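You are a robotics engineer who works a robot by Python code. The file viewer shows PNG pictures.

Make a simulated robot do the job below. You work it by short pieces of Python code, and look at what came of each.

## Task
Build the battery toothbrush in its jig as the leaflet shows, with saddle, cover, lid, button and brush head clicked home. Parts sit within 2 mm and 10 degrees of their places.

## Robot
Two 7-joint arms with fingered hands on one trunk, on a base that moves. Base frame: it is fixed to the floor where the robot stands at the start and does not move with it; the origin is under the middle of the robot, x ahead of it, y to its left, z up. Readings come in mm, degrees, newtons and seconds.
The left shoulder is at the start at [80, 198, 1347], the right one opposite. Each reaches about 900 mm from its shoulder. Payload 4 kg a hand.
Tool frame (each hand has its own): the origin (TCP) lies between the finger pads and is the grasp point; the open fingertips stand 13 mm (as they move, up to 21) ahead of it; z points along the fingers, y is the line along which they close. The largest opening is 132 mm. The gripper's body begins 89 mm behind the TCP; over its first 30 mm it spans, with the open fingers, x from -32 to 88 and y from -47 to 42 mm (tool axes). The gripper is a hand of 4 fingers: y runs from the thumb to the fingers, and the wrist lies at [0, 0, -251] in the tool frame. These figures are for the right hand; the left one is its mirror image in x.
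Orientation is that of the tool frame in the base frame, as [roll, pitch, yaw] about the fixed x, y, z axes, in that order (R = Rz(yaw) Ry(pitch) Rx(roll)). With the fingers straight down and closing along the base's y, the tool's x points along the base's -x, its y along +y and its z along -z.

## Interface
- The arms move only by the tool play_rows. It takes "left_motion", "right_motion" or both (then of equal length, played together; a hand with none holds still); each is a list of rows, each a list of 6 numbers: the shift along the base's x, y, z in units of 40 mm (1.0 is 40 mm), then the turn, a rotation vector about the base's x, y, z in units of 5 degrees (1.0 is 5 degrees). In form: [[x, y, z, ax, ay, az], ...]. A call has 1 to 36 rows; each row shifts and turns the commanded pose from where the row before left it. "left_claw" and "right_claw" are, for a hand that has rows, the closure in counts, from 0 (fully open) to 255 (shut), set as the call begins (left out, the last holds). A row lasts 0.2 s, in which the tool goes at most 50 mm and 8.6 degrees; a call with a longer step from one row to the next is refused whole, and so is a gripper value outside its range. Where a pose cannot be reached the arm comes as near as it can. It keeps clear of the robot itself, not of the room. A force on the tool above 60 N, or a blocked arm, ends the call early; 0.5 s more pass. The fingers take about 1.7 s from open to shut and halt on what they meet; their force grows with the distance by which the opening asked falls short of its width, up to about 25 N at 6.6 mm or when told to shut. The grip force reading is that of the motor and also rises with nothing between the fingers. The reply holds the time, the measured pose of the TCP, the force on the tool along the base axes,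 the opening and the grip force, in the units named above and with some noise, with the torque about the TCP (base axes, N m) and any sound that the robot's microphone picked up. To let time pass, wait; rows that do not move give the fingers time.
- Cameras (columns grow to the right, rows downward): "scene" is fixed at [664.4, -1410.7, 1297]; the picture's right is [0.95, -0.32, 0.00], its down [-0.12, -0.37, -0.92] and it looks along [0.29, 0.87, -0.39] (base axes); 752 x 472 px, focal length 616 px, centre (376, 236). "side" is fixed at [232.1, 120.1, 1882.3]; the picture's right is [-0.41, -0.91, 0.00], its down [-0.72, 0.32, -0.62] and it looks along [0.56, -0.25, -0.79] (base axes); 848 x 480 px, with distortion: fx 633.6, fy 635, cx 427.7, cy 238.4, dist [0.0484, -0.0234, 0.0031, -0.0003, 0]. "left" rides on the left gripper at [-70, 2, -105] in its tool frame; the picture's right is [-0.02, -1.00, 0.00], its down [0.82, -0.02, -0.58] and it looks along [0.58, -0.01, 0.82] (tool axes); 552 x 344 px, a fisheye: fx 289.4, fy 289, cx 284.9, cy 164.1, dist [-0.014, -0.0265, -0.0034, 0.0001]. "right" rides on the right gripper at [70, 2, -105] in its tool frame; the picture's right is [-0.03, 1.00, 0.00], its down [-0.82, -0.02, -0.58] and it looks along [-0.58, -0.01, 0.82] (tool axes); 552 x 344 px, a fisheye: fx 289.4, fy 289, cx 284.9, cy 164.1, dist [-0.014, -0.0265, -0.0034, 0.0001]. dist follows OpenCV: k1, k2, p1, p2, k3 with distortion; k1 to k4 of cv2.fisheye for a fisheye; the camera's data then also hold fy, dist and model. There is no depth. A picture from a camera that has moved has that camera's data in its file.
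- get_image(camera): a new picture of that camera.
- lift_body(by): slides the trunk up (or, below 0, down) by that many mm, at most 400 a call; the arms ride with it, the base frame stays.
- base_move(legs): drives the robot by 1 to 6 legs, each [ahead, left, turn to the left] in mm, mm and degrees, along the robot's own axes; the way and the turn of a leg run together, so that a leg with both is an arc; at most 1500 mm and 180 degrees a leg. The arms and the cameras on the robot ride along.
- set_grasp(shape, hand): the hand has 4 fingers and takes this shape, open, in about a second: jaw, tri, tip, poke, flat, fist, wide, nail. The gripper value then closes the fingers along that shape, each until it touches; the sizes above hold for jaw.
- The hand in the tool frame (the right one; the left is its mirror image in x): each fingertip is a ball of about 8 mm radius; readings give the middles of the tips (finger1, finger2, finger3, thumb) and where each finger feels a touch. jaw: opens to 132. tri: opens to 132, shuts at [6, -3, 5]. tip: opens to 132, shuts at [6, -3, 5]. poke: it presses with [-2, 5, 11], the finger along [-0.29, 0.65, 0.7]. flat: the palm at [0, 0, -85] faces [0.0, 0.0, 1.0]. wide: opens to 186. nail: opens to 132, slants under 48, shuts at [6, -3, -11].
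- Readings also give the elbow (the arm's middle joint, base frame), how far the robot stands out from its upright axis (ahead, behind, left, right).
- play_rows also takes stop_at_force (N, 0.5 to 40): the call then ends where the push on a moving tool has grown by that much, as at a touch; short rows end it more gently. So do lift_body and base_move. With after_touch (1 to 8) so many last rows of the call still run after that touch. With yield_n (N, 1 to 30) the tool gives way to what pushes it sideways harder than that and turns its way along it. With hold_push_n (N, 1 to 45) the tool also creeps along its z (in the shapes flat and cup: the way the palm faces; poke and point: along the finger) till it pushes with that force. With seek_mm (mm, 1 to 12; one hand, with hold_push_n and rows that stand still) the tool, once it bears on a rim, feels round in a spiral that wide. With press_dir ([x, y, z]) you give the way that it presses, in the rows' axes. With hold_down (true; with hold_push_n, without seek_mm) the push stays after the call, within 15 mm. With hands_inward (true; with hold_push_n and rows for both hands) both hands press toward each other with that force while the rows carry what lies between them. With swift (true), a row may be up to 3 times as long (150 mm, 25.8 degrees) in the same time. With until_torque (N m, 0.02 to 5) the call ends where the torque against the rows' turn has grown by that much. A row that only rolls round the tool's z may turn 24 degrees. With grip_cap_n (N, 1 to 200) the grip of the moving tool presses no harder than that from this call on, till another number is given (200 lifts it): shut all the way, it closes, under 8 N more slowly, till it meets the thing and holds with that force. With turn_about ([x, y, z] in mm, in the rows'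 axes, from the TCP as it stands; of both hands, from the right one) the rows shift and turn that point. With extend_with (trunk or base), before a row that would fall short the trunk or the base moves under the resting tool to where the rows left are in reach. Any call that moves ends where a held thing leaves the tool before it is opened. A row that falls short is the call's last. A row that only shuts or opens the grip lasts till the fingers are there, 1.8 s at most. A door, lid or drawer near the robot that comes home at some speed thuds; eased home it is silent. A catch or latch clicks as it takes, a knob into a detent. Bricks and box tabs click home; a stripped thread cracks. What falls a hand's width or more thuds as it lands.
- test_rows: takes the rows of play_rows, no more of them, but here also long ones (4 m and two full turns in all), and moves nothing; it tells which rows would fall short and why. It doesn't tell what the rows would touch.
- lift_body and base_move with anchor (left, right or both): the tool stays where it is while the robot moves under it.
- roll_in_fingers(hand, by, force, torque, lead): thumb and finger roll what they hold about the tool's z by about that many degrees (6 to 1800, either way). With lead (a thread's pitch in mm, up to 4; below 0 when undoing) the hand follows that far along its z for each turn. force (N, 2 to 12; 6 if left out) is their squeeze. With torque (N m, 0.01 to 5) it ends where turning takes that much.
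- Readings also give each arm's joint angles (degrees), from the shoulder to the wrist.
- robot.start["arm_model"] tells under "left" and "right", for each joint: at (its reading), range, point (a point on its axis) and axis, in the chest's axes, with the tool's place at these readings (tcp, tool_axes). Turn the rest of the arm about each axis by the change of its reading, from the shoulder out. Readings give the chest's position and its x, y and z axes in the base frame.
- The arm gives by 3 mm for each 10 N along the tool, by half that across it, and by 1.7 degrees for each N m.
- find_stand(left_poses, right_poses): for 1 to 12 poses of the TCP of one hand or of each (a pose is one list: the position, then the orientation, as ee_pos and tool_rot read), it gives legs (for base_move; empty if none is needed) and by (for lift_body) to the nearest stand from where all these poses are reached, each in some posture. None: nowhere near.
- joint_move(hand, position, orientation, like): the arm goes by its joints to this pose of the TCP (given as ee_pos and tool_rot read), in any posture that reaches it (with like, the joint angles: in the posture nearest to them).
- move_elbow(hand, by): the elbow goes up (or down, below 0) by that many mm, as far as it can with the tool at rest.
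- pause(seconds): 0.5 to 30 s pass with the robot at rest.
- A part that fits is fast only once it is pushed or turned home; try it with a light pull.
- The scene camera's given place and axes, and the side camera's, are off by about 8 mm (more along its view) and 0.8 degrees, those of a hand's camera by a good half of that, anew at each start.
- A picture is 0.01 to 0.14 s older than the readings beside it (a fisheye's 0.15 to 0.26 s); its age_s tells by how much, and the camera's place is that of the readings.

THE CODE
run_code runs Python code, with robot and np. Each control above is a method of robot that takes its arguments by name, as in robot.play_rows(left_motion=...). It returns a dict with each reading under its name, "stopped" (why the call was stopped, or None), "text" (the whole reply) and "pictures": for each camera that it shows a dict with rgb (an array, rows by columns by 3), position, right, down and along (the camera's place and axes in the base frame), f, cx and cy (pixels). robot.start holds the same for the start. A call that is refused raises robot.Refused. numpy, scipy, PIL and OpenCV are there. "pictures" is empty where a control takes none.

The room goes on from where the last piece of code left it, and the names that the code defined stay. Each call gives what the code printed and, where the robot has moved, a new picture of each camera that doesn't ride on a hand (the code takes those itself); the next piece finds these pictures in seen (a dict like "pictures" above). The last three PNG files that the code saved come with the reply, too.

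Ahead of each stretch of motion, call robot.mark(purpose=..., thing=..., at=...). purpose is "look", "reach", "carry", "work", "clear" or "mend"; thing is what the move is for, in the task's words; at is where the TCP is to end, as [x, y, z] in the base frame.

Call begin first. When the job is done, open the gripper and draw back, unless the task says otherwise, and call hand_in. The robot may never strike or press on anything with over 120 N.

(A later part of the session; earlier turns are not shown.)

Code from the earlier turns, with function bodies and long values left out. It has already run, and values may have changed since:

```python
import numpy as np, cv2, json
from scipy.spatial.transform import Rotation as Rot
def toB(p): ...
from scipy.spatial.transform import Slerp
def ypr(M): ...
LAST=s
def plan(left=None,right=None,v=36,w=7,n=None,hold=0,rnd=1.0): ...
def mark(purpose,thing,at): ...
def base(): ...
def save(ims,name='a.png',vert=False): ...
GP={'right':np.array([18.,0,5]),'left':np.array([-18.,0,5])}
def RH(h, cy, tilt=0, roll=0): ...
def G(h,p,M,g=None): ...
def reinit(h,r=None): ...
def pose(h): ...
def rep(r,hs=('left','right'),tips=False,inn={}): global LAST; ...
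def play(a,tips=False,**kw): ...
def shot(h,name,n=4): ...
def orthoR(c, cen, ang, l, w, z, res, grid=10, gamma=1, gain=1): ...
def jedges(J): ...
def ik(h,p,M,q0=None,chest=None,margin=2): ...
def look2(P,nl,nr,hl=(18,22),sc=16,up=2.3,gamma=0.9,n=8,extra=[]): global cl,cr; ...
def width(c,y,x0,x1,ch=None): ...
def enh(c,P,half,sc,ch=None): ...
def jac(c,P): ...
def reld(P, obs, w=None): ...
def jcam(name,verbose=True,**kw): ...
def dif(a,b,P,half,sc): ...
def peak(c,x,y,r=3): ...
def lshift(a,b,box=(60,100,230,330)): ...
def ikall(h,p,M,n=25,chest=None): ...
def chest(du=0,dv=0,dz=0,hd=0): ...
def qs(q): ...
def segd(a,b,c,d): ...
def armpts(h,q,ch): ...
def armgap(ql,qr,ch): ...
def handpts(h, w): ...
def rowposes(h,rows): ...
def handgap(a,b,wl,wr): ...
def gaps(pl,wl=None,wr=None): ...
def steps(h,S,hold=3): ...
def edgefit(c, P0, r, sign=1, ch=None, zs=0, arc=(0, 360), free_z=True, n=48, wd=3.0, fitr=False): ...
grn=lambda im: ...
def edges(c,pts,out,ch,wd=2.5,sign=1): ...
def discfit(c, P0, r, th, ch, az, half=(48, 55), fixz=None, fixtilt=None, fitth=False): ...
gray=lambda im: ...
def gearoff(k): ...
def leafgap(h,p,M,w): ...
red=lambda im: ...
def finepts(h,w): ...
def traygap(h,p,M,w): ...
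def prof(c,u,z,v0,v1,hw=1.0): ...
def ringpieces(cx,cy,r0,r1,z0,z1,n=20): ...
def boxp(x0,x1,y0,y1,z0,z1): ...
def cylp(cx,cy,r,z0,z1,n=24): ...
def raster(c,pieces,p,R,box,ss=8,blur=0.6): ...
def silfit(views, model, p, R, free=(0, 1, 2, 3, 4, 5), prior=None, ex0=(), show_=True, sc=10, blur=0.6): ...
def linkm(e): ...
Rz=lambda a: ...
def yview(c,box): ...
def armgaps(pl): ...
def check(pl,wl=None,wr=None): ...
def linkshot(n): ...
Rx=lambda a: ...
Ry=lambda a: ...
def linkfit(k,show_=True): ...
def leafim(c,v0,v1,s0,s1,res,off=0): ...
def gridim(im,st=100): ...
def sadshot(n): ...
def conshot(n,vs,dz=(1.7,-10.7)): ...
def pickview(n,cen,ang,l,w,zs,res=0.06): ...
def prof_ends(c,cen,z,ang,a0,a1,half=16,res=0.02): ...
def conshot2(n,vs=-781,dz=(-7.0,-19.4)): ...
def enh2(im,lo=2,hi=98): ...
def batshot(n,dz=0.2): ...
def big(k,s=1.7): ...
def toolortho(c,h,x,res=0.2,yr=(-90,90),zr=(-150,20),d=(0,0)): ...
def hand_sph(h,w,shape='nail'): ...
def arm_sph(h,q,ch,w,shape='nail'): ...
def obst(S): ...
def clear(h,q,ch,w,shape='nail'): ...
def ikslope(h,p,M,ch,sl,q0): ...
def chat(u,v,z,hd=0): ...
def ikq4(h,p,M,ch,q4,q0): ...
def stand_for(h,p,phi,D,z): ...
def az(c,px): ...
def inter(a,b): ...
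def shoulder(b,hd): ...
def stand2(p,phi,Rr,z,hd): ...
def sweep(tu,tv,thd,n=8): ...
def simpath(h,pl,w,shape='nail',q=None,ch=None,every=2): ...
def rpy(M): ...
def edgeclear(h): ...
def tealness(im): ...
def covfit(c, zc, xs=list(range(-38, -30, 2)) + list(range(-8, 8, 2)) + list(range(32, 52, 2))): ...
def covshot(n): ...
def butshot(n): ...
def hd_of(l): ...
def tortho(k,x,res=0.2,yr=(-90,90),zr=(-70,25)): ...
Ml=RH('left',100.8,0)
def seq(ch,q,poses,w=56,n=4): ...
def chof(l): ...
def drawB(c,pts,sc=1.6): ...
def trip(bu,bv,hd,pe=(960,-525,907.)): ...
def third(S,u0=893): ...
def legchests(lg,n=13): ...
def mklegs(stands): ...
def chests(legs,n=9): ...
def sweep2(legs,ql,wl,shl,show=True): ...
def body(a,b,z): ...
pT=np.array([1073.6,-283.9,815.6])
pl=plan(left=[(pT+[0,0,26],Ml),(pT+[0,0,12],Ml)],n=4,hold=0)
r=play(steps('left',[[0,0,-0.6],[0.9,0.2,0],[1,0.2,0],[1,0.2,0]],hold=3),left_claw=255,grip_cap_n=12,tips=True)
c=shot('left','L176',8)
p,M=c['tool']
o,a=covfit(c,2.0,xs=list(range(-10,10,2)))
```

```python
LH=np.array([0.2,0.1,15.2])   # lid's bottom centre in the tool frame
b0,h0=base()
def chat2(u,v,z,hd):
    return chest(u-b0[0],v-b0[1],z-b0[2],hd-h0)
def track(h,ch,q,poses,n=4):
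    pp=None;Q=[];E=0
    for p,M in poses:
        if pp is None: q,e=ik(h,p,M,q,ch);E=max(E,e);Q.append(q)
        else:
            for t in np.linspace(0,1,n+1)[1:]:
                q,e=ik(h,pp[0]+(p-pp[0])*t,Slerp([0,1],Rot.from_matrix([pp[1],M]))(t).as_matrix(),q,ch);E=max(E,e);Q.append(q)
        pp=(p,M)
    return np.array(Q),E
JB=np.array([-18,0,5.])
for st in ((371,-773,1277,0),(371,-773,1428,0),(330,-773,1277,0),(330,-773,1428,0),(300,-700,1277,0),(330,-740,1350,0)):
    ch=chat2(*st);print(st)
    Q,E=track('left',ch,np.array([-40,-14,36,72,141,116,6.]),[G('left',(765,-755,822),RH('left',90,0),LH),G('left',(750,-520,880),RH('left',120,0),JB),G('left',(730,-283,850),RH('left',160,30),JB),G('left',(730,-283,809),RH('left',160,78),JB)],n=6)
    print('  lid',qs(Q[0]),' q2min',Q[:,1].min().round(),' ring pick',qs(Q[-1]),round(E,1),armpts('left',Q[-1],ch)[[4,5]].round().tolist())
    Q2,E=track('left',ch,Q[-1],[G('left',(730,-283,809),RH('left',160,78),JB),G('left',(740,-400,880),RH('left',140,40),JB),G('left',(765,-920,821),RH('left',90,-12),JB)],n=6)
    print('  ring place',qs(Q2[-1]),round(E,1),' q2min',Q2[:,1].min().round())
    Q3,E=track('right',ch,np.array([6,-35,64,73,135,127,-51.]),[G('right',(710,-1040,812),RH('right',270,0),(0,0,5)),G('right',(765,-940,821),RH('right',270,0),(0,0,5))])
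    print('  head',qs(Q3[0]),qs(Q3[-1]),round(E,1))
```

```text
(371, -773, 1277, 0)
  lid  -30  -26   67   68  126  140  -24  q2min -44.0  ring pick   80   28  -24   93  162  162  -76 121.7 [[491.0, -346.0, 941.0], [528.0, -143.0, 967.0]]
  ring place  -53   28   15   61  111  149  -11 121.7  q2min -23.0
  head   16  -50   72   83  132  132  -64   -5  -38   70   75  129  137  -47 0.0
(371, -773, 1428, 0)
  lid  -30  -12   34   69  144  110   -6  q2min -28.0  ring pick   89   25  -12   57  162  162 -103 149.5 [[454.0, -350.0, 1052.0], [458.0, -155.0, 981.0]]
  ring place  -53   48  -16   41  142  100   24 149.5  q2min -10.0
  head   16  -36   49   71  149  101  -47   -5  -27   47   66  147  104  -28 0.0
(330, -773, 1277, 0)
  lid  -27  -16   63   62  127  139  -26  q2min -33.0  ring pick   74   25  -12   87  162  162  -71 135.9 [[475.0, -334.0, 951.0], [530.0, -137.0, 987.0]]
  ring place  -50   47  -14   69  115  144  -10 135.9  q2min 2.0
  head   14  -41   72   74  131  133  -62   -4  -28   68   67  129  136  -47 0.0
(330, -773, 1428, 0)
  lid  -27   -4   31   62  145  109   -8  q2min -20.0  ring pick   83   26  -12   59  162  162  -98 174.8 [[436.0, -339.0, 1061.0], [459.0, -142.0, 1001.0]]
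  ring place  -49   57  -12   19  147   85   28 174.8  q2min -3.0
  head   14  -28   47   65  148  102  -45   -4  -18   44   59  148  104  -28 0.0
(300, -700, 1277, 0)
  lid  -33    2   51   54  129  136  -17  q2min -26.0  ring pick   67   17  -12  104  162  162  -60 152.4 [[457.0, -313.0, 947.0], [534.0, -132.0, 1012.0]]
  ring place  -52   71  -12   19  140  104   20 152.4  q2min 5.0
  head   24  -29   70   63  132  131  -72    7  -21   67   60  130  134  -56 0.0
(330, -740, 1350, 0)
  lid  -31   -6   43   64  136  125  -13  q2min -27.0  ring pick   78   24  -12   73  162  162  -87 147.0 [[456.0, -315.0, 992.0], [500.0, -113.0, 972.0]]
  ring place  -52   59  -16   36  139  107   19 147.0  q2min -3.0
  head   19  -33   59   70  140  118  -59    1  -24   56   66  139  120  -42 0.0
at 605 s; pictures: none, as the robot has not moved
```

```python
JF=np.array([18,0,5.])
def Mring(psi,al): return RH('left',psi,-al)   # camera on top, fingers pointing along psi
print(Mring(-15,75).round(2))
for st in ((371,-773,1277,0),(371,-773,1428,0),(350,-773,1350,0),(350,-700,1350,0),(350,-700,1428,0)):
    ch=chat2(*st);print(st)
    for psi in (-12,-25):
        pk=G('left',(730,-283,809),Mring(psi,76),JF)
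        sols=[]
        for q0 in ([80,0,20,70,50,-90,0],[80,0,20,70,50,-90,120],[80,0,20,70,50,-90,-120]):
            q,e=ik('left',*pk,np.array(q0,float),ch)
            if e<1: sols.append(q)
        if not sols: print('  none');continue
        q=sols[0];print('  pick',psi,qs(q),armpts('left',q,ch)[[3,4,5]].round().tolist())
        Q2,E=track('left',ch,q,[pk,G('left',(725,-283,860),Mring(psi,70),JF),G('left',(760,-560,890),RH('left',305,-25),JF),G('left',(765,-920,821),RH('left',270,14),JF)],n=6)
        print('     place',qs(Q2[-1]),round(E,1),'min',qs(Q2.min(0)),'max',qs(Q2.max(0)))
```

```text
[[-0.25  0.26  0.93]
 [ 0.07  0.97 -0.25]
 [-0.97  0.   -0.26]]
(371, -773, 1277, 0)
  pick -12   83  -11   26   69  113 -114   30 [[454.0, -529.0, 958.0], [466.0, -437.0, 912.0], [491.0, -232.0, 889.0]]
     place  -54   23   31   44   46 -142  107 0.0 min  -54  -38   26   44   46 -148   30 max   83   23   61  104  113 -114  111
  pick -25   81   -2   29   54  120 -130   33 [[464.0, -471.0, 975.0], [478.0, -382.0, 923.0], [508.0, -180.0, 889.0]]
     place  -54   23   32   43   46 -141  106 0.0 min  -54  -39   29   43   46 -147   33 max   81   23   62  101  120 -130  110
(371, -773, 1428, 0)
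  pick -12   83   20   -3   32  108 -102  -10 [[466.0, -434.0, 1119.0], [472.0, -386.0, 1027.0], [491.0, -232.0, 889.0]]
     place  -54   47   -4   25   20  -95   85 0.0 min  -54  -30   -4   25   20 -112  -10 max   83   47   32   97  108  -95   89
  none
(350, -773, 1350, 0)
  pick -12   80   -1   14   57  109 -105   13 [[441.0, -502.0, 1026.0], [455.0, -424.0, 959.0], [491.0, -232.0, 889.0]]
     place  -52   34   14   37   32 -119   92 0.0 min  -52  -31   14   37   32 -129   13 max   80   34   45  100  109 -105   96
  pick -25   78   12   11   42  112 -118   13 [[455.0, -438.0, 1046.0], [470.0, -365.0, 973.0], [508.0, -180.0, 889.0]]
     place  -52   34   14   37   32 -119   92 0.0 min  -52  -30   11   37   32 -129   13 max   78   34   45   98  112 -118   96
(350, -700, 1350, 0)
  pick -12   77  -15   16   70  109 -102   14 [[427.0, -502.0, 1021.0], [446.0, -424.0, 955.0], [491.0, -232.0, 889.0]]
     place  -56   64  -12   19   21  -97   87 13.9 min  -56  -38  -12   19   21 -124   14 max   77   64   45  106  109  -97   99
  pick -25   76   -6   18   58  112 -117   17 [[441.0, -446.0, 1026.0], [461.0, -369.0, 959.0], [508.0, -180.0, 889.0]]
     place  -56   64  -12   19   21  -97   87 13.9 min  -56  -36  -12   19   21 -124   17 max   76   64   46  103  112  -97   99
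(350, -700, 1428, 0)
  pick -12   77   -1    5   50  109  -97   -5 [[439.0, -454.0, 1095.0], [452.0, -397.0, 1009.0], [491.0, -232.0, 889.0]]
     place  -56   58  -12   19   16  -82   82 40.1 min  -56  -34  -12   19   16 -107   -5 max   77   58   35   98  109  -82   90
  pick -25   76   14    1   36  107 -108   -6 [[457.0, -385.0, 1111.0], [469.0, -335.0, 1021.0], [508.0, -180.0, 889.0]]
     place  -56   58  -12   19   16  -82   82 40.1 min  -56  -31  -12   19   16 -113   -6 max   76   58   34   97  107  -82   90
at 605 s; pictures: none, as the robot has not moved
```

```python
mark('carry','lid',(765,-755,837))
p,M=pose('left')
pl=plan(left=[(p+[-3,0,22],M),(np.array([1068,-290,868.]),Ml),(np.array([1068,-380,892.]),RH('left',97,0)),(np.array([1060,-470,900.]),RH('left',92,0)),(np.array([1020,-515,900.]),RH('left',90,0))],v=32,hold=1)
check(pl,wl=30);q=simpath('left',pl,30,'jaw',every=1)
legs=mklegs([(371,-869,-30)]);sweep2(legs,q,30,'jaw')
```

```text
13 rows; every row is in reach
 hands 668 arms (314, '  75  -29   48   81  136  125  -89', '   6  -35   63   73  135  127  -51')
  left tray 277.1 leaf 39
0 [1076. -284.  823.]   89   41    4   26  156   84  -72 0.0 {'arm_gm': 24, 'arm_tb': 156, 'arm_wall': 19, 'h_gm': 56, 'h_gus': 27, 'h_wall': 5, 'zmin': 1026}
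1 [1072. -287.  843.]   89   33   13   32  152   93  -76 0.0 {'arm_gm': 28, 'arm_tb': 152, 'arm_wall': 22, 'h_gm': 53, 'h_gus': 27, 'h_wall': 8, 'zmin': 1047}
2 [1069. -300.  865.]   88   24   21   39  148  102  -79 0.0 {'arm_gm': 34, 'arm_tb': 145, 'arm_wall': 25, 'h_gm': 54, 'h_gus': 27, 'h_wall': 12, 'zmin': 1069}
3 [1068. -324.  877.]   87   16   27   46  145  108  -82 0.0 {'arm_gm': 39, 'arm_tb': 134, 'arm_wall': 26, 'h_gm': 55, 'h_gus': 22, 'h_wall': 13, 'zmin': 1076}
4 [1068. -353.  885.]   85    9   33   51  143  113  -84 0.0 {'arm_gm': 48, 'arm_tb': 124, 'arm_wall': 26, 'h_gm': 56, 'h_gus': 35, 'h_wall': 13, 'zmin': 1072}
5 [1067. -382.  891.]   83    2   37   57  141  117  -85 0.0 {'arm_gm': 59, 'arm_tb': 118, 'arm_wall': 27, 'h_gm': 54, 'h_gus': 57, 'h_wall': 14, 'zmin': 1068}
6 [1065. -411.  895.]   81   -4   40   62  139  120  -86 0.0 {'arm_gm': 73, 'arm_tb': 117, 'arm_wall': 29, 'h_gm': 51, 'h_gus': 74, 'h_wall': 17, 'zmin': 1065}
7 [1062. -441.  897.]   78  -10   43   66  138  122  -87 0.0 {'arm_gm': 83, 'arm_tb': 111, 'arm_wall': 31, 'h_gm': 57, 'h_gus': 86, 'h_wall': 20, 'zmin': 1063}
8 [1055. -469.  899.]   76  -16   45   71  137  124  -87 0.0 {'arm_gm': 93, 'arm_tb': 104, 'arm_wall': 39, 'h_gm': 68, 'h_gus': 100, 'h_wall': 27, 'zmin': 1061}
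9 [1040. -493.  900.]   75  -23   47   76  136  125  -88 0.0 {'arm_gm': 101, 'arm_tb': 103, 'arm_wall': 54, 'h_gm': 63, 'h_gus': 110, 'h_wall': 43, 'zmin': 1060}
10 [1025. -509.  900.]   75  -27   48   80  136  125  -89 0.0 {'arm_gm': 107, 'arm_tb': 100, 'arm_wall': 69, 'h_gm': 60, 'h_gus': 119, 'h_wall': 58, 'zmin': 1060}
11 [1020. -515.  900.]   75  -29   48   81  136  125  -89 0.0 {'arm_gm': 110, 'arm_tb': 99, 'arm_wall': 74, 'h_gm': 57, 'h_gus': 122, 'h_wall': 63, 'zmin': 1060}
12 [1020. -515.  900.]   75  -29   48   81  136  125  -89 0.0 {'arm_gm': 110, 'arm_tb': 99, 'arm_wall': 74, 'h_gm': 57, 'h_gus': 122, 'h_wall': 63, 'zmin': 1060}
[ 632. -869. 1427.] [1020. -515.  900.] 57 63 R [  860. -1268.   933.] 253 58
[ 580. -869. 1427.] [ 968. -515.  900.] 35 115 R [  808. -1268.   933.] 278 103
[ 528. -869. 1427.] [ 916. -515.  900.] 42 167 R [  756. -1268.   933.] 306 148
[ 475. -869. 1427.] [ 864. -515.  900.] 73 220 R [  704. -1268.   933.] 337 194
[ 423. -869. 1427.] [ 811. -515.  900.] 101 272 R [  651. -1268.   933.] 371 239
[ 371. -869. 1427.] [ 759. -515.  900.] 123 324 R [  599. -1268.   933.] 408 284
at 605 s; pictures: scene, side
```

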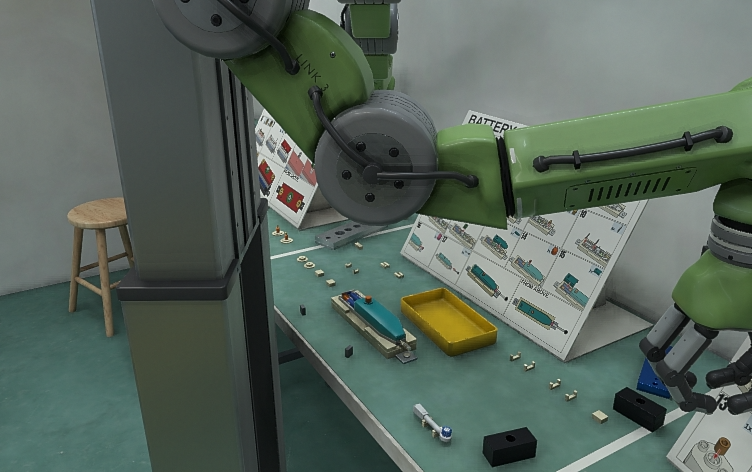

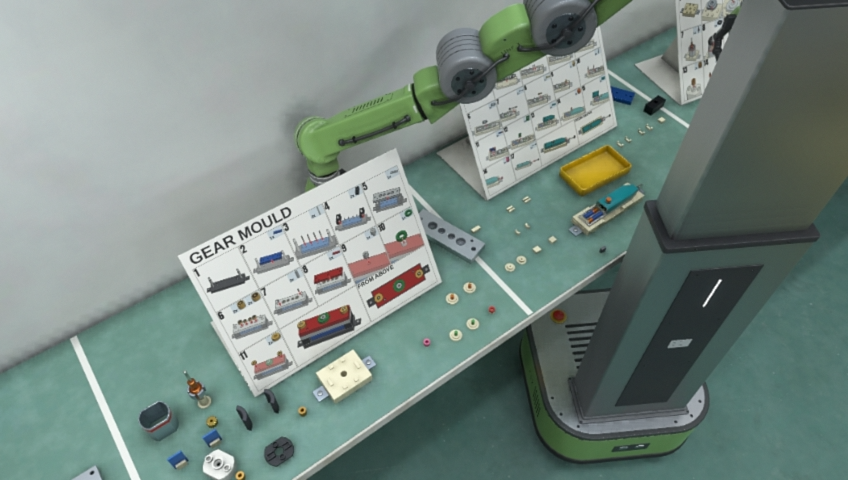

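```python
r=play(pl,tips=True)
if not r['stopped']:
    r=robot.base_move(legs=legs);rep(r,[])
    for h in('left','right'): reinit(h,r)
    rep(r);print(base())
    legs=mklegs([(371,-772,0)]);print(legs)
    p,M=pose('left');q=np.array(LAST['left_joint angles']);qr=np.array(LAST['right_joint angles'])
    for ch in chests(legs,6):
        q,e=ik('left',p,M,q,ch);S,H,P=arm_sph('right',qr,ch,10);print(toB(ch[0]).round(),qs(q),round(e,1),P[-1].round(),round(min(third(S),third(H))))
```

```text
t 608.1 stopped None ['stops so far: 1']
  left G [1019.98 -515.49  900.24] ypr [-89.6  -0.1  -0.1] inn [-0.0, -0.7, 0.3] F [0.6 0.2 0.4] T [-0.02  0.   -0.01] w 28.7 g 12.3 q [ 75 -30  50  80 137 124 -88] touch [[-18.4, 17.1, 4.6], [18.2, 15.5, 4.7], [18.1, -17.3, 4.4], [-18.5, -16.2, 5.7]]
   tips [[-19.0, 22.0, 4.8], [18.2, 22.0, 4.7], [18.3, -22.2, 4.2], [-17.7, -21.1, 5.3]]
t 610.6 stopped None ['stops so far: 1']
t 610.6 stopped None ['stops so far: 1']
  left G [ 755.99 -516.29  900.76] ypr [-89.7   0.    0.3] inn None F [ 0.  -0.9 -0.4] T [ 0.04  0.02 -0.04] w 28.7 g 12.0 q [ 75 -30  50  80 137 124 -88] touch [[-19.0, 17.4, 5.2], [18.2, 16.2, 4.1], [19.0, -16.7, 4.7], [-18.4, -15.8, 4.7]]
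  right G [  583.26 -1284.98   935.7 ] ypr [-119.9    0.2    0.1] inn None F [-1.  -0.3 -0.8] T [-0.04 -0.03 -0.01] w 9.4 g 0.0 q [  6 -36  64  73 136 126 -51] touch None
(array([ 363.93, -870.69, 1426.1 ]), np.float64(-30.174037583288257))
[[-19.07721286795387, 98.2623066080759, 30.174037583288257]]
[ 364. -871. 1426.]   75  -30   50   80  137  124  -88 0.0 [  592. -1269.   933.] 290
[ 370. -852. 1426.]   63  -33   49   83  136  124  -82 0.0 [  638. -1224.   933.] 250
[ 373. -832. 1426.]   50  -34   49   86  136  124  -75 0.0 [  680. -1175.   933.] 219
[ 375. -813. 1426.]   36  -34   48   87  136  125  -68 0.0 [  716. -1121.   933.] 201
[ 374. -793. 1426.]   23  -32   47   86  136  125  -61 0.0 [  746. -1064.   933.] 204
[ 372. -773. 1426.]   11  -29   46   84  135  126  -55 0.0 [  770. -1003.   933.] 232
at 611 s; pictures: scene, side
```

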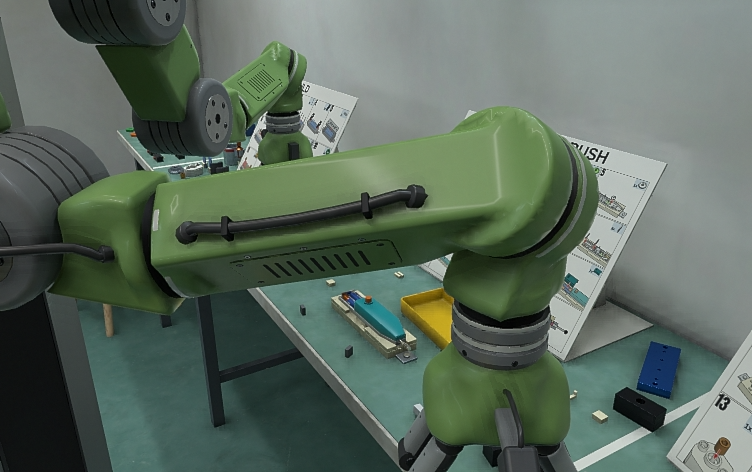

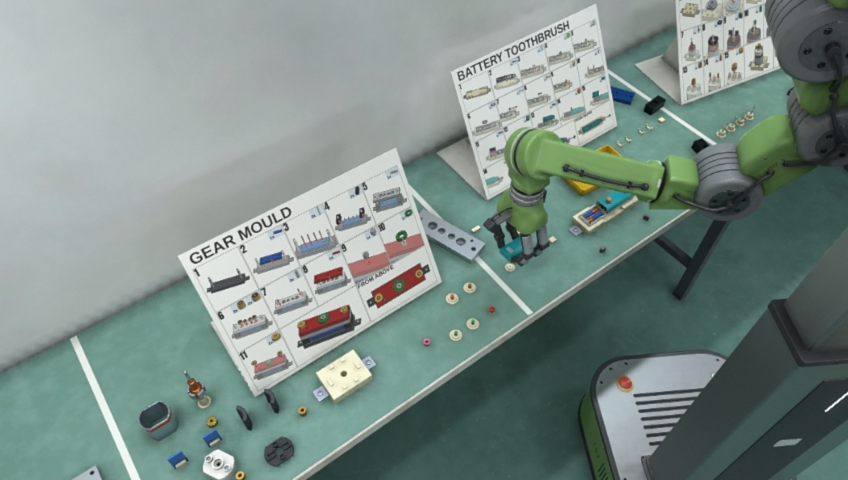

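```python
r=robot.base_move(legs=legs,anchor='left');rep(r,[])
r=robot.pause(seconds=0.5)
for h in('left','right'): reinit(h,r)
rep(r);print(base())
GP['left']=LH;Mld=RH('left',89.3,0)
pl=plan(left=[G('left',(764.9,-735,865),Mld),G('left',(764.9,-752.5,858),Mld),G('left',(764.9,-753,843),Mld)],v=34,hold=3)
check(pl,wl=30)
```

```text
t 615.7 stopped None ['stops so far: 1']
t 616.2 stopped None ['stops so far: 1']
  left G [ 757.06 -515.77  899.44] ypr [-89.2  -0.    0.3] inn None F [ 0.   0.  -0.4] T [-0.03 -0.01  0.  ] w 28.7 g 12.1 q [ 10 -28  45  84 135 126 -54] touch [[-17.8, 16.8, 5.3], [18.5, 16.2, 4.9], [19.0, -17.3, 4.8], [-18.1, -15.7, 4.7]]
  right G [  772.63 -1018.81   934.99] ypr [-89.5   0.    0.2] inn None F [-0.  0.  0.] T [-0.   -0.01  0.02] w 9.4 g 0.1 q [  6 -36  64  73 136 126 -51] touch None
(array([ 374.35, -772.1 , 1427.9 ]), np.float64(0.19880377719172593))
13 rows; every row is in reach
 hands 150 arms (249, ' -30  -13   32   76  141  117  -10', '   6  -35   63   73  136  126  -51')
  left tray 41.2 leaf 131
at 616 s; pictures: scene, side
```

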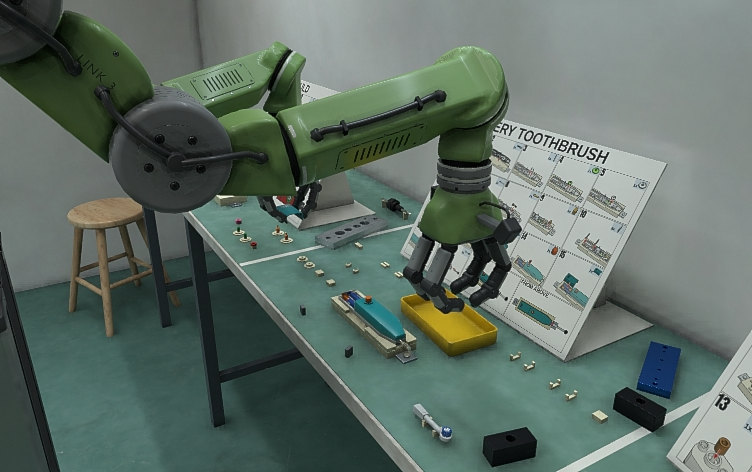

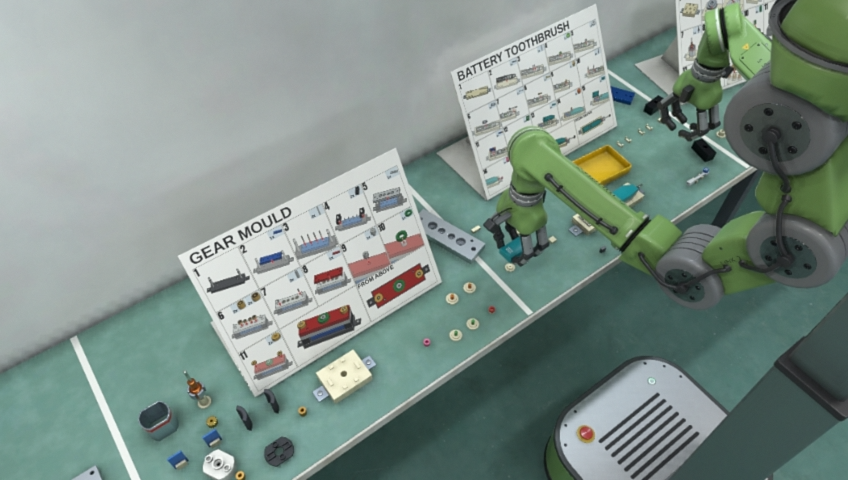

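```python
r=play(pl,tips=True)
def lidshot(n):
    shot('left',n,8);c=jcam(n);p,M=c['tool'];g=p+M@LH;print(g,ypr(M))
    save([orthoR(c,(764.6,-755),90,(-50,45),(-27,27),z,0.11,grid=5,gamma=0.7) for z in (822,g[2],g[2]+16)],'a.png')
    o,a=covfit(c,2.0,xs=list(range(-10,10,2)));print(o[:,1].round(2).tolist())
    return c
c=lidshot('L177');save([big('L177',2)],'b.png')
shot('right','R124',8);save([big('R124',2)],'c.png')
```

```text
t 618.9 stopped None ['stops so far: 1']
  left G [ 764.06 -753.51  842.5 ] ypr [-90.7  -0.   -0. ] inn [-1.2, -0.7, -0.7] F [ 0.1 -0.  -0.4] T [-0.01  0.04 -0.01] w 28.7 g 11.6 q [-30 -13  32  77 141 117 -10] touch [[-19.7, 16.8, 5.1], [18.1, 16.0, 4.6], [18.7, -17.0, 5.1], [-18.0, -16.4, 4.5]]
   tips [[-19.0, 22.0, 4.8], [17.6, 21.2, 5.4], [18.3, -22.2, 4.2], [-17.7, -21.1, 5.3]]
L177 n 64 rms 0.19 dp [ 0.64 -0.09  0.35] dr [-0.07 -0.1  -0.06]
[ 764.83 -753.75  842.94] [-90.74   0.08  -0.08]
[0.0, 0.0, 0.05, 0.0, -0.1, -0.15, -0.1, -0.1, -0.3, -0.35]
at 619 s; pictures: scene, side, a.png, b.png, c.png
```

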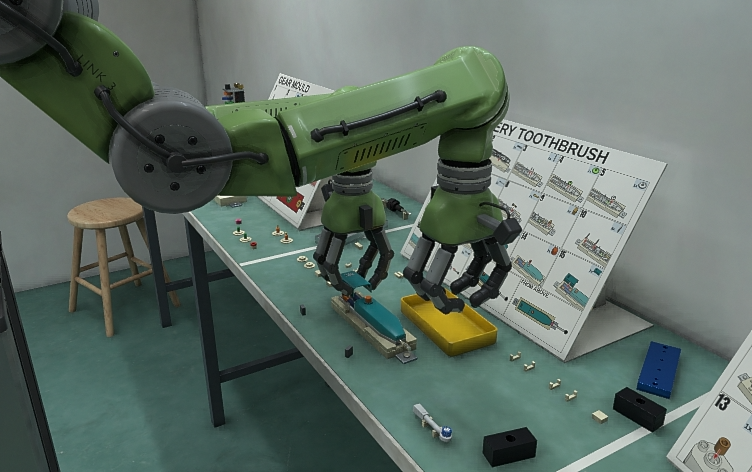

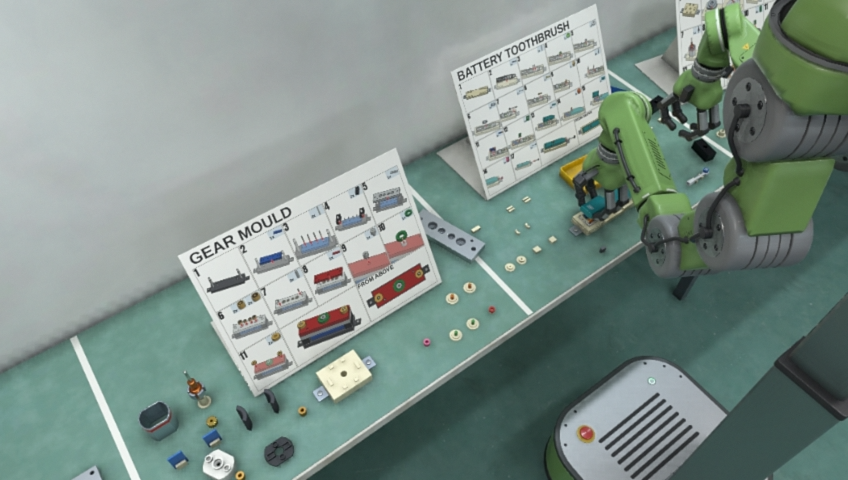

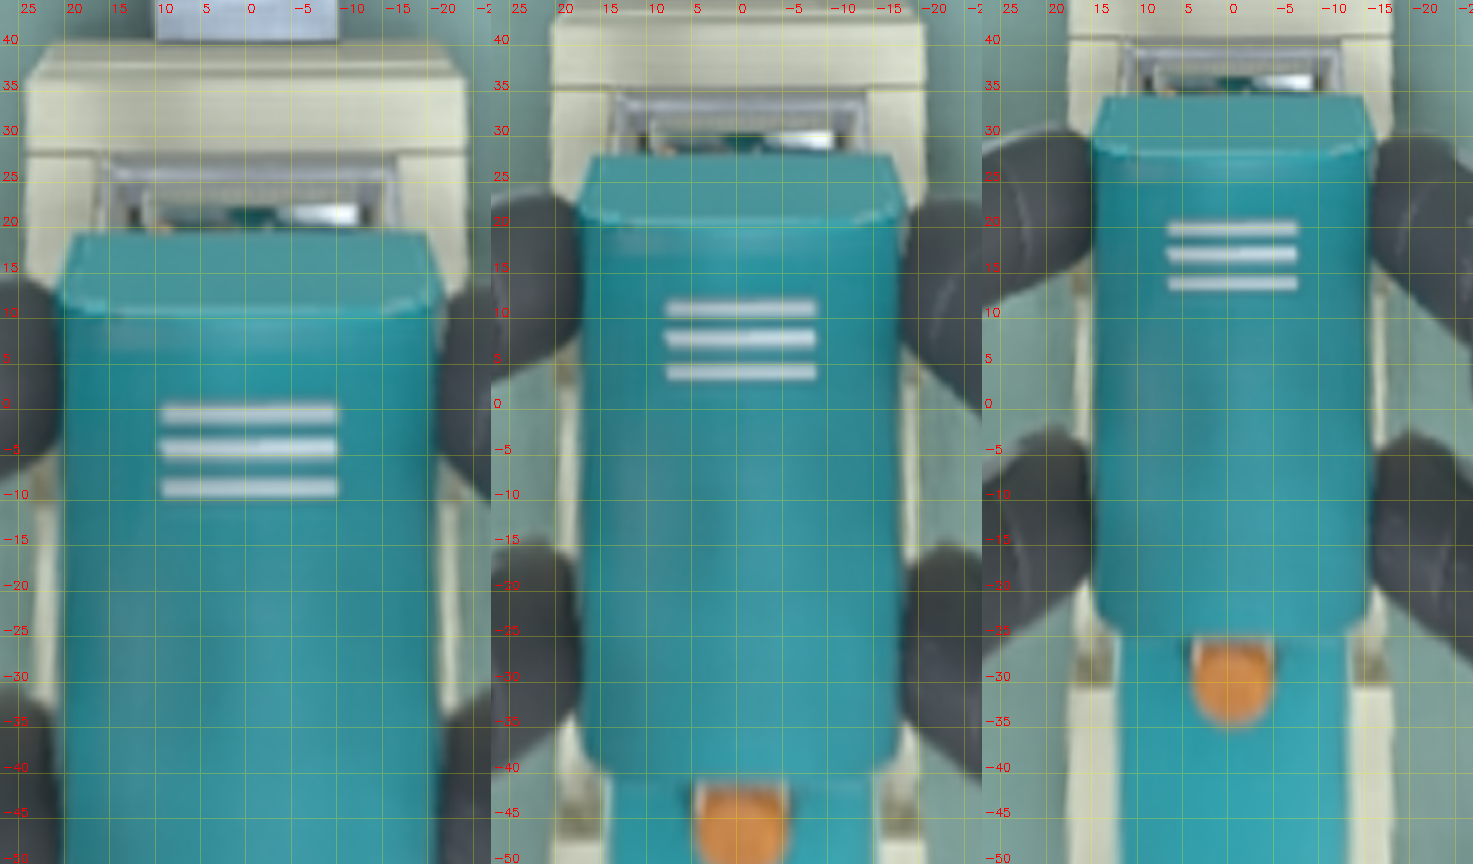

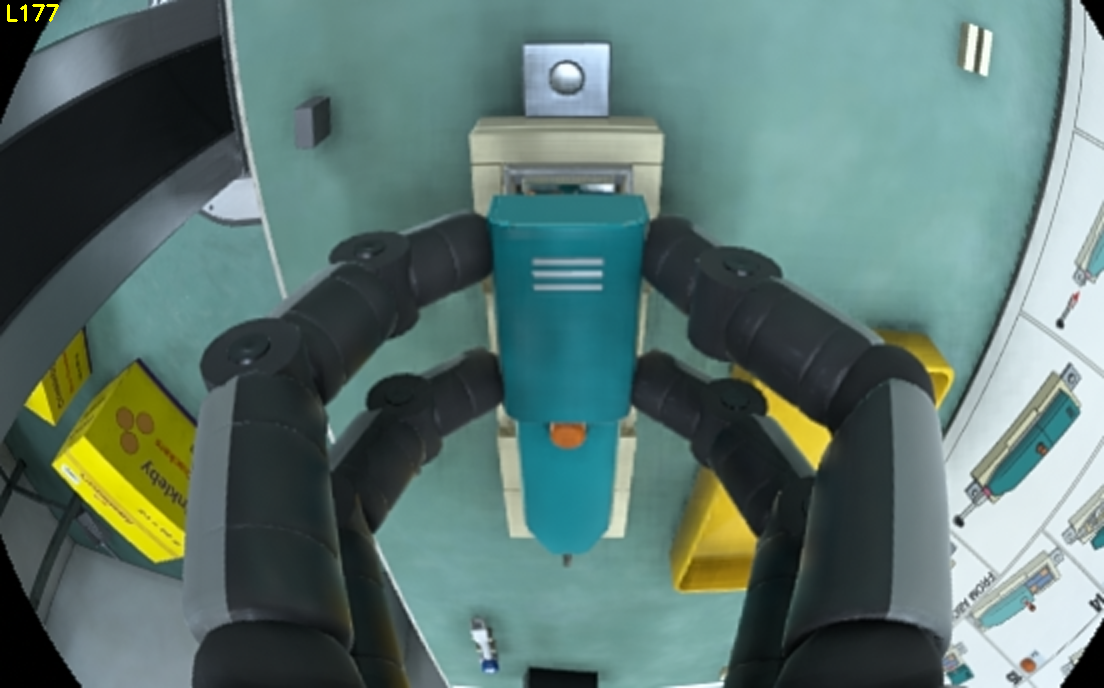

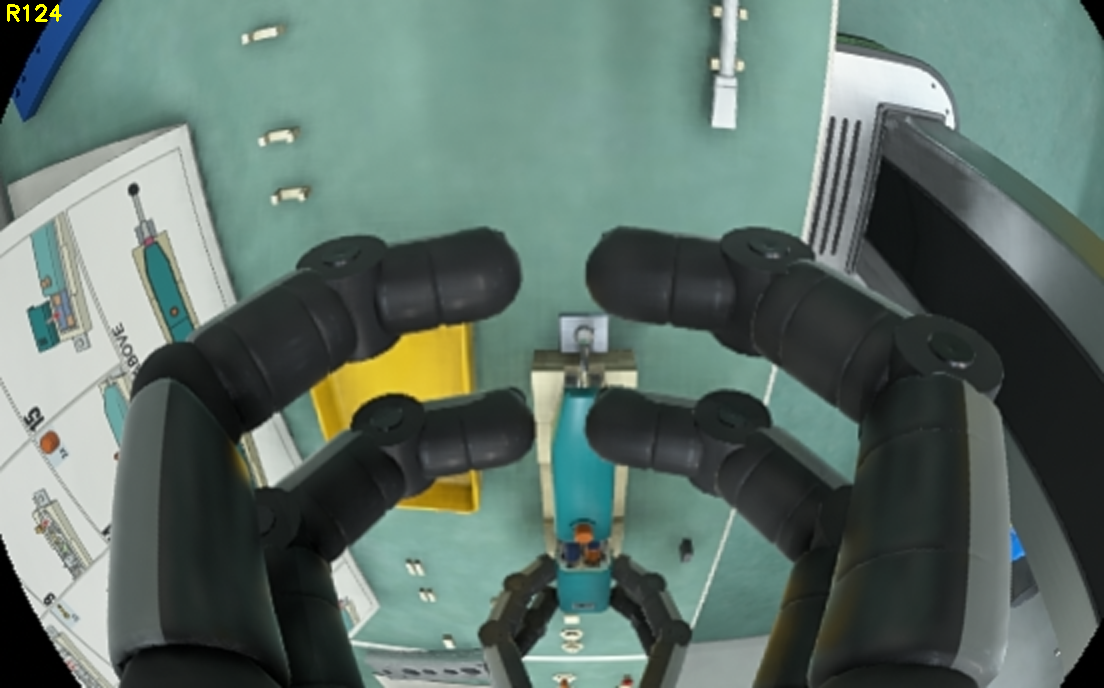

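```python
r=play(steps('left',[[-0.4,-0.5,-3],[0,0,-3.5],[0,0,-3.5],[0,0,-3],[0,0,-1.5]],hold=3),stop_at_force=2.5)
c=lidshot('L178')
```

```text
t 620.7 stopped None ['stops so far: 1']
  left G [ 763.83 -754.34  828.66] ypr [-90.7  -0.   -0. ] inn [0.4, -0.7, 1.5] F [ 0.3 -0.1  0.2] T [0.   0.01 0.04] w 28.7 g 11.5 q [-30 -12  30  75 142 114  -8] touch [[-18.8, 17.3, 5.7], [17.7, 16.6, 4.7], [19.0, -16.6, 5.2], [-18.6, -16.1, 5.5]]
L178 n 55 rms 0.18 dp [0.73 0.4  0.1 ] dr [-0.15 -0.12 -0.08]
[ 764.69 -754.25  828.95] [-90.75   0.09  -0.17]
[-0.05, -0.05, -0.05, -0.05, -0.25, -0.3, -0.35, -0.35, -0.4, -0.5]
at 621 s; pictures: scene, side, a.png
```

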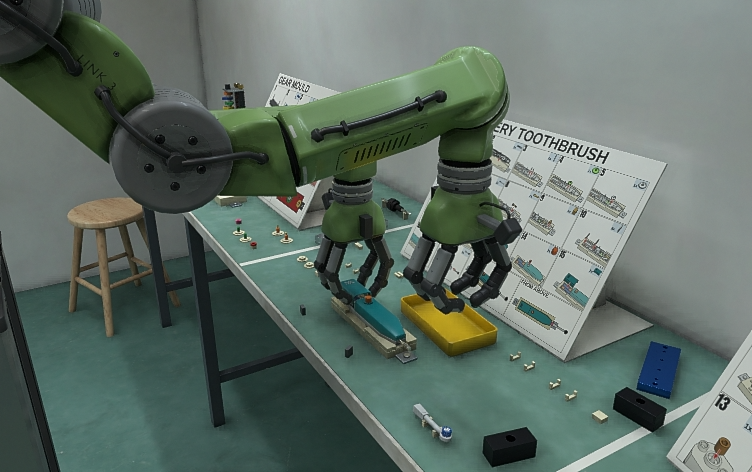

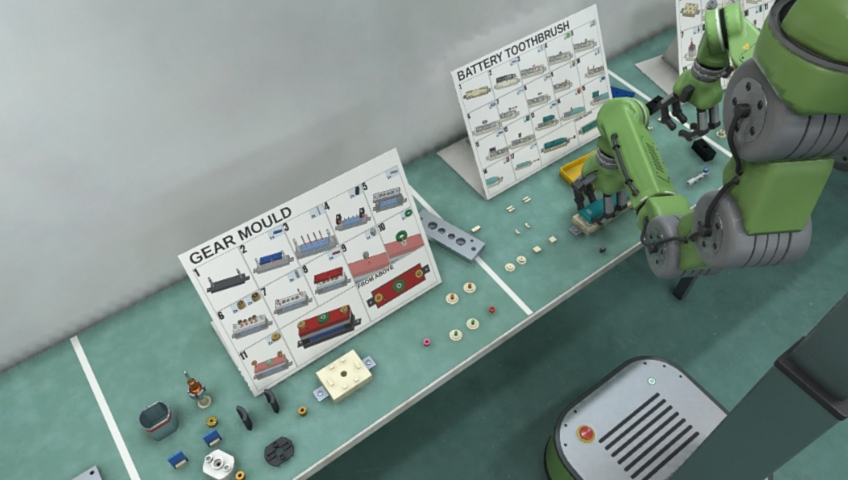

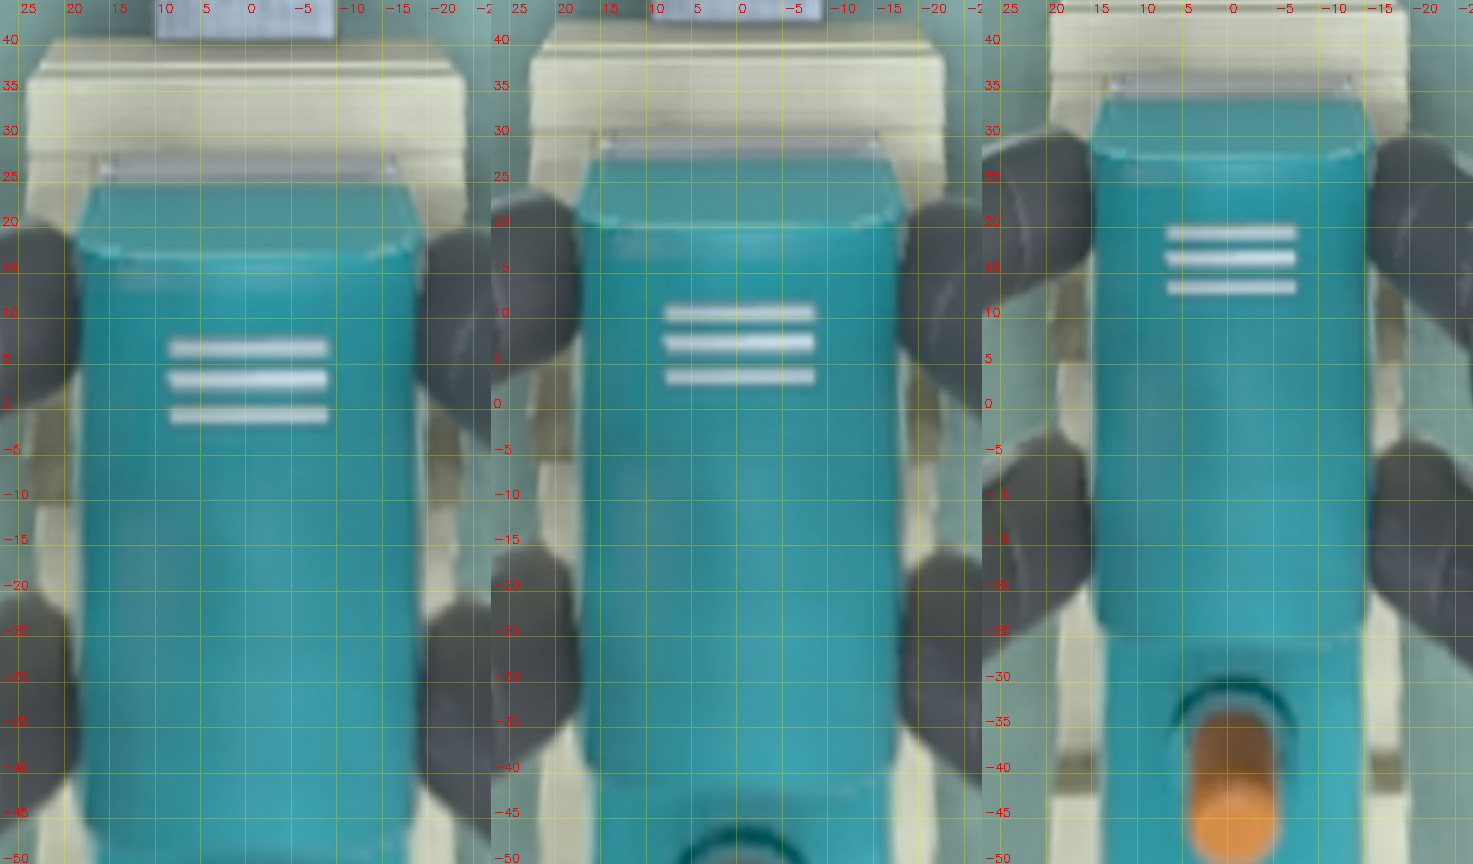

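```python
r=play(steps('left',[[-0.25,-0.55,-2],[0,0,-1.5],[0,0,-1],[0,0,-1],[0,0,-1],[0,0,-0.8]],hold=3),stop_at_force=4)
c=lidshot('L179')
```

```text
t 622.7 stopped None ['stops so far: 1']
  left G [ 763.5  -755.08  822.06] ypr [-90.7  -0.   -0. ] inn [0.5, -0.0, 0.7] F [-0.6 -1.3  2.4] T [-0.04 -0.03 -0.03] w 28.2 g 11.7 q [-30 -11  29  75 143 113  -8] touch [[-17.6, 16.3, 5.3], [18.6, 15.7, 4.9], [17.5, -16.7, 4.5], [-18.2, -16.1, 5.3]]
L179 n 58 rms 0.23 dp [1.36 0.56 1.  ] dr [-0.12 -0.04 -0.12]
[ 764.77 -754.77  823.22] [-90.79   0.02  -0.14]
[-0.1, -0.1, -0.1, -0.15, -0.25, -0.3, -0.25, -0.25, -0.3, -0.45]
at 623 s; pictures: scene, side, a.png
```

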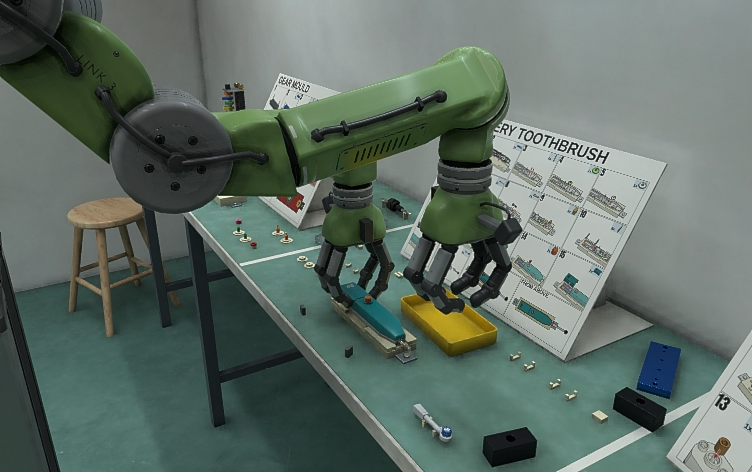

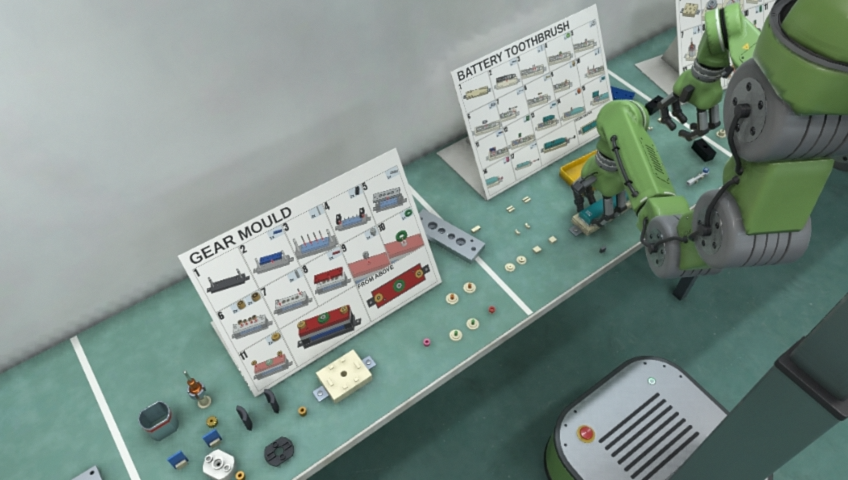

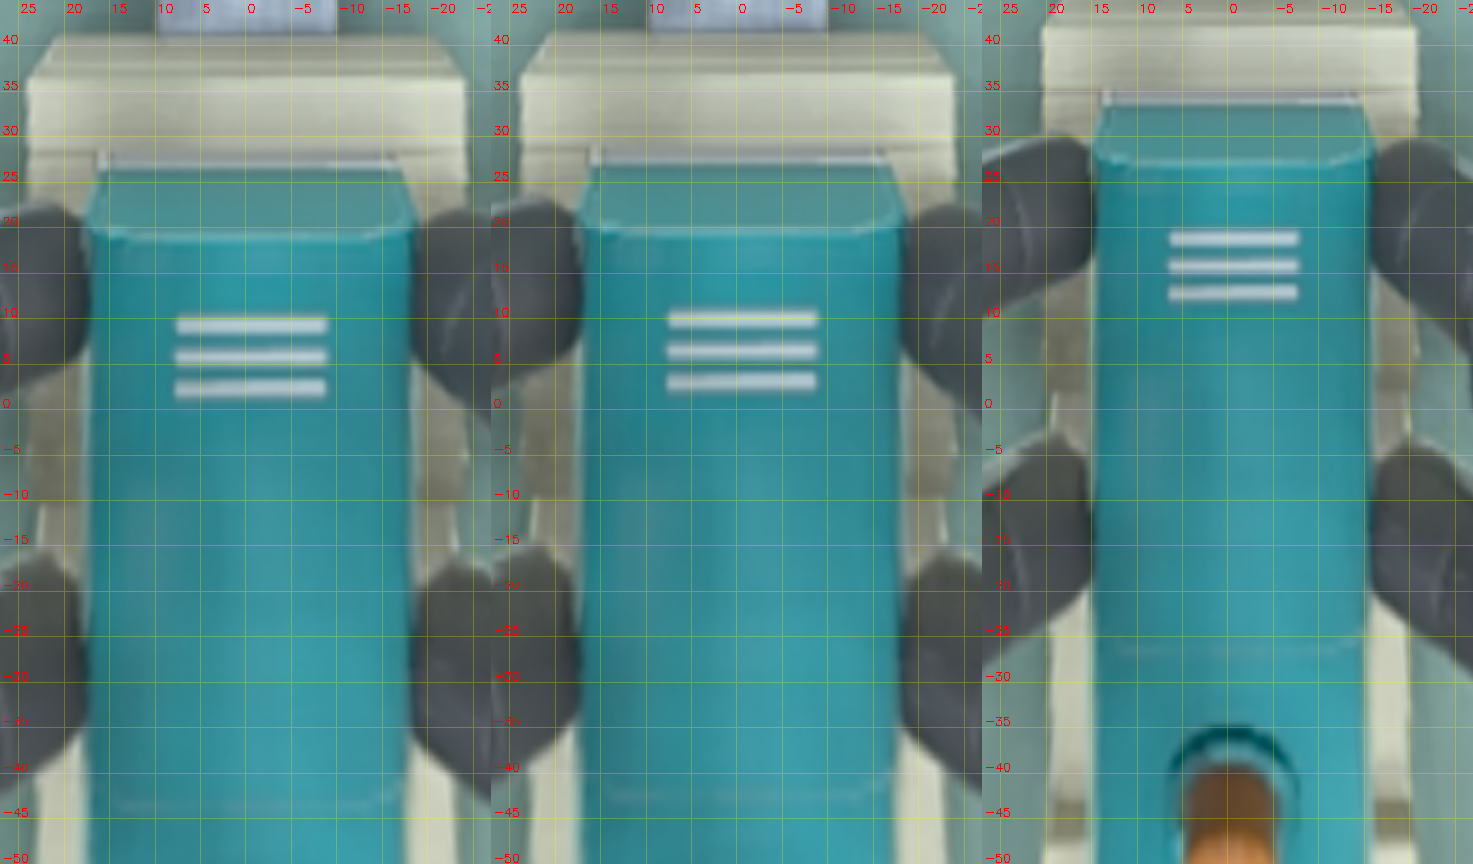

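```python
mark('work','lid',(764.6,-755,836))
r=play(steps('left',[[-0.3,-0.3,-0.8]]+[[0,0,-0.8]]*7,hold=2),stop_at_force=11,grip_cap_n=22,left_claw=255)
c=lidshot('L180')
```

```text
t 625.1 stopped stopped in row 9 (left hand): the force on the tool changed by as much as was asked; the commanded pose now lies on the row's line, as far along as the tool got ['heard: snap', 'stops so far: 1', "stopped in row 9 (left hand): the force on the tool changed by as much as was asked; the commanded pose now lies on the row's line, as far along as the tool got"]
  left G [ 764.39 -756.76  821.09] ypr [-90.6  -0.1   0. ] inn ([1.3, -1.8, 5.4], 'reset') F [-1.4  1.7  2.5] T [ 0.    0.01 -0.02] w 28.8 g 21.6 q [-30 -11  29  74 143 112  -7] touch [[-18.1, 17.1, 5.1], [17.4, 16.6, 4.9], [17.3, -16.3, 3.9], [-18.4, -15.9, 4.7]]
L180 n 57 rms 0.27 dp [ 0.98 -1.37  0.73] dr [ 0.22 -0.05 -0.14]
[ 765.31 -757.68  821.54] [-90.77  -0.02   0.26]
[0.4, 0.45, 0.4, 0.2, 0.15, 0.2, 0.15, -0.05, -0.1, -0.1]
at 626 s; pictures: scene, side, a.png
```

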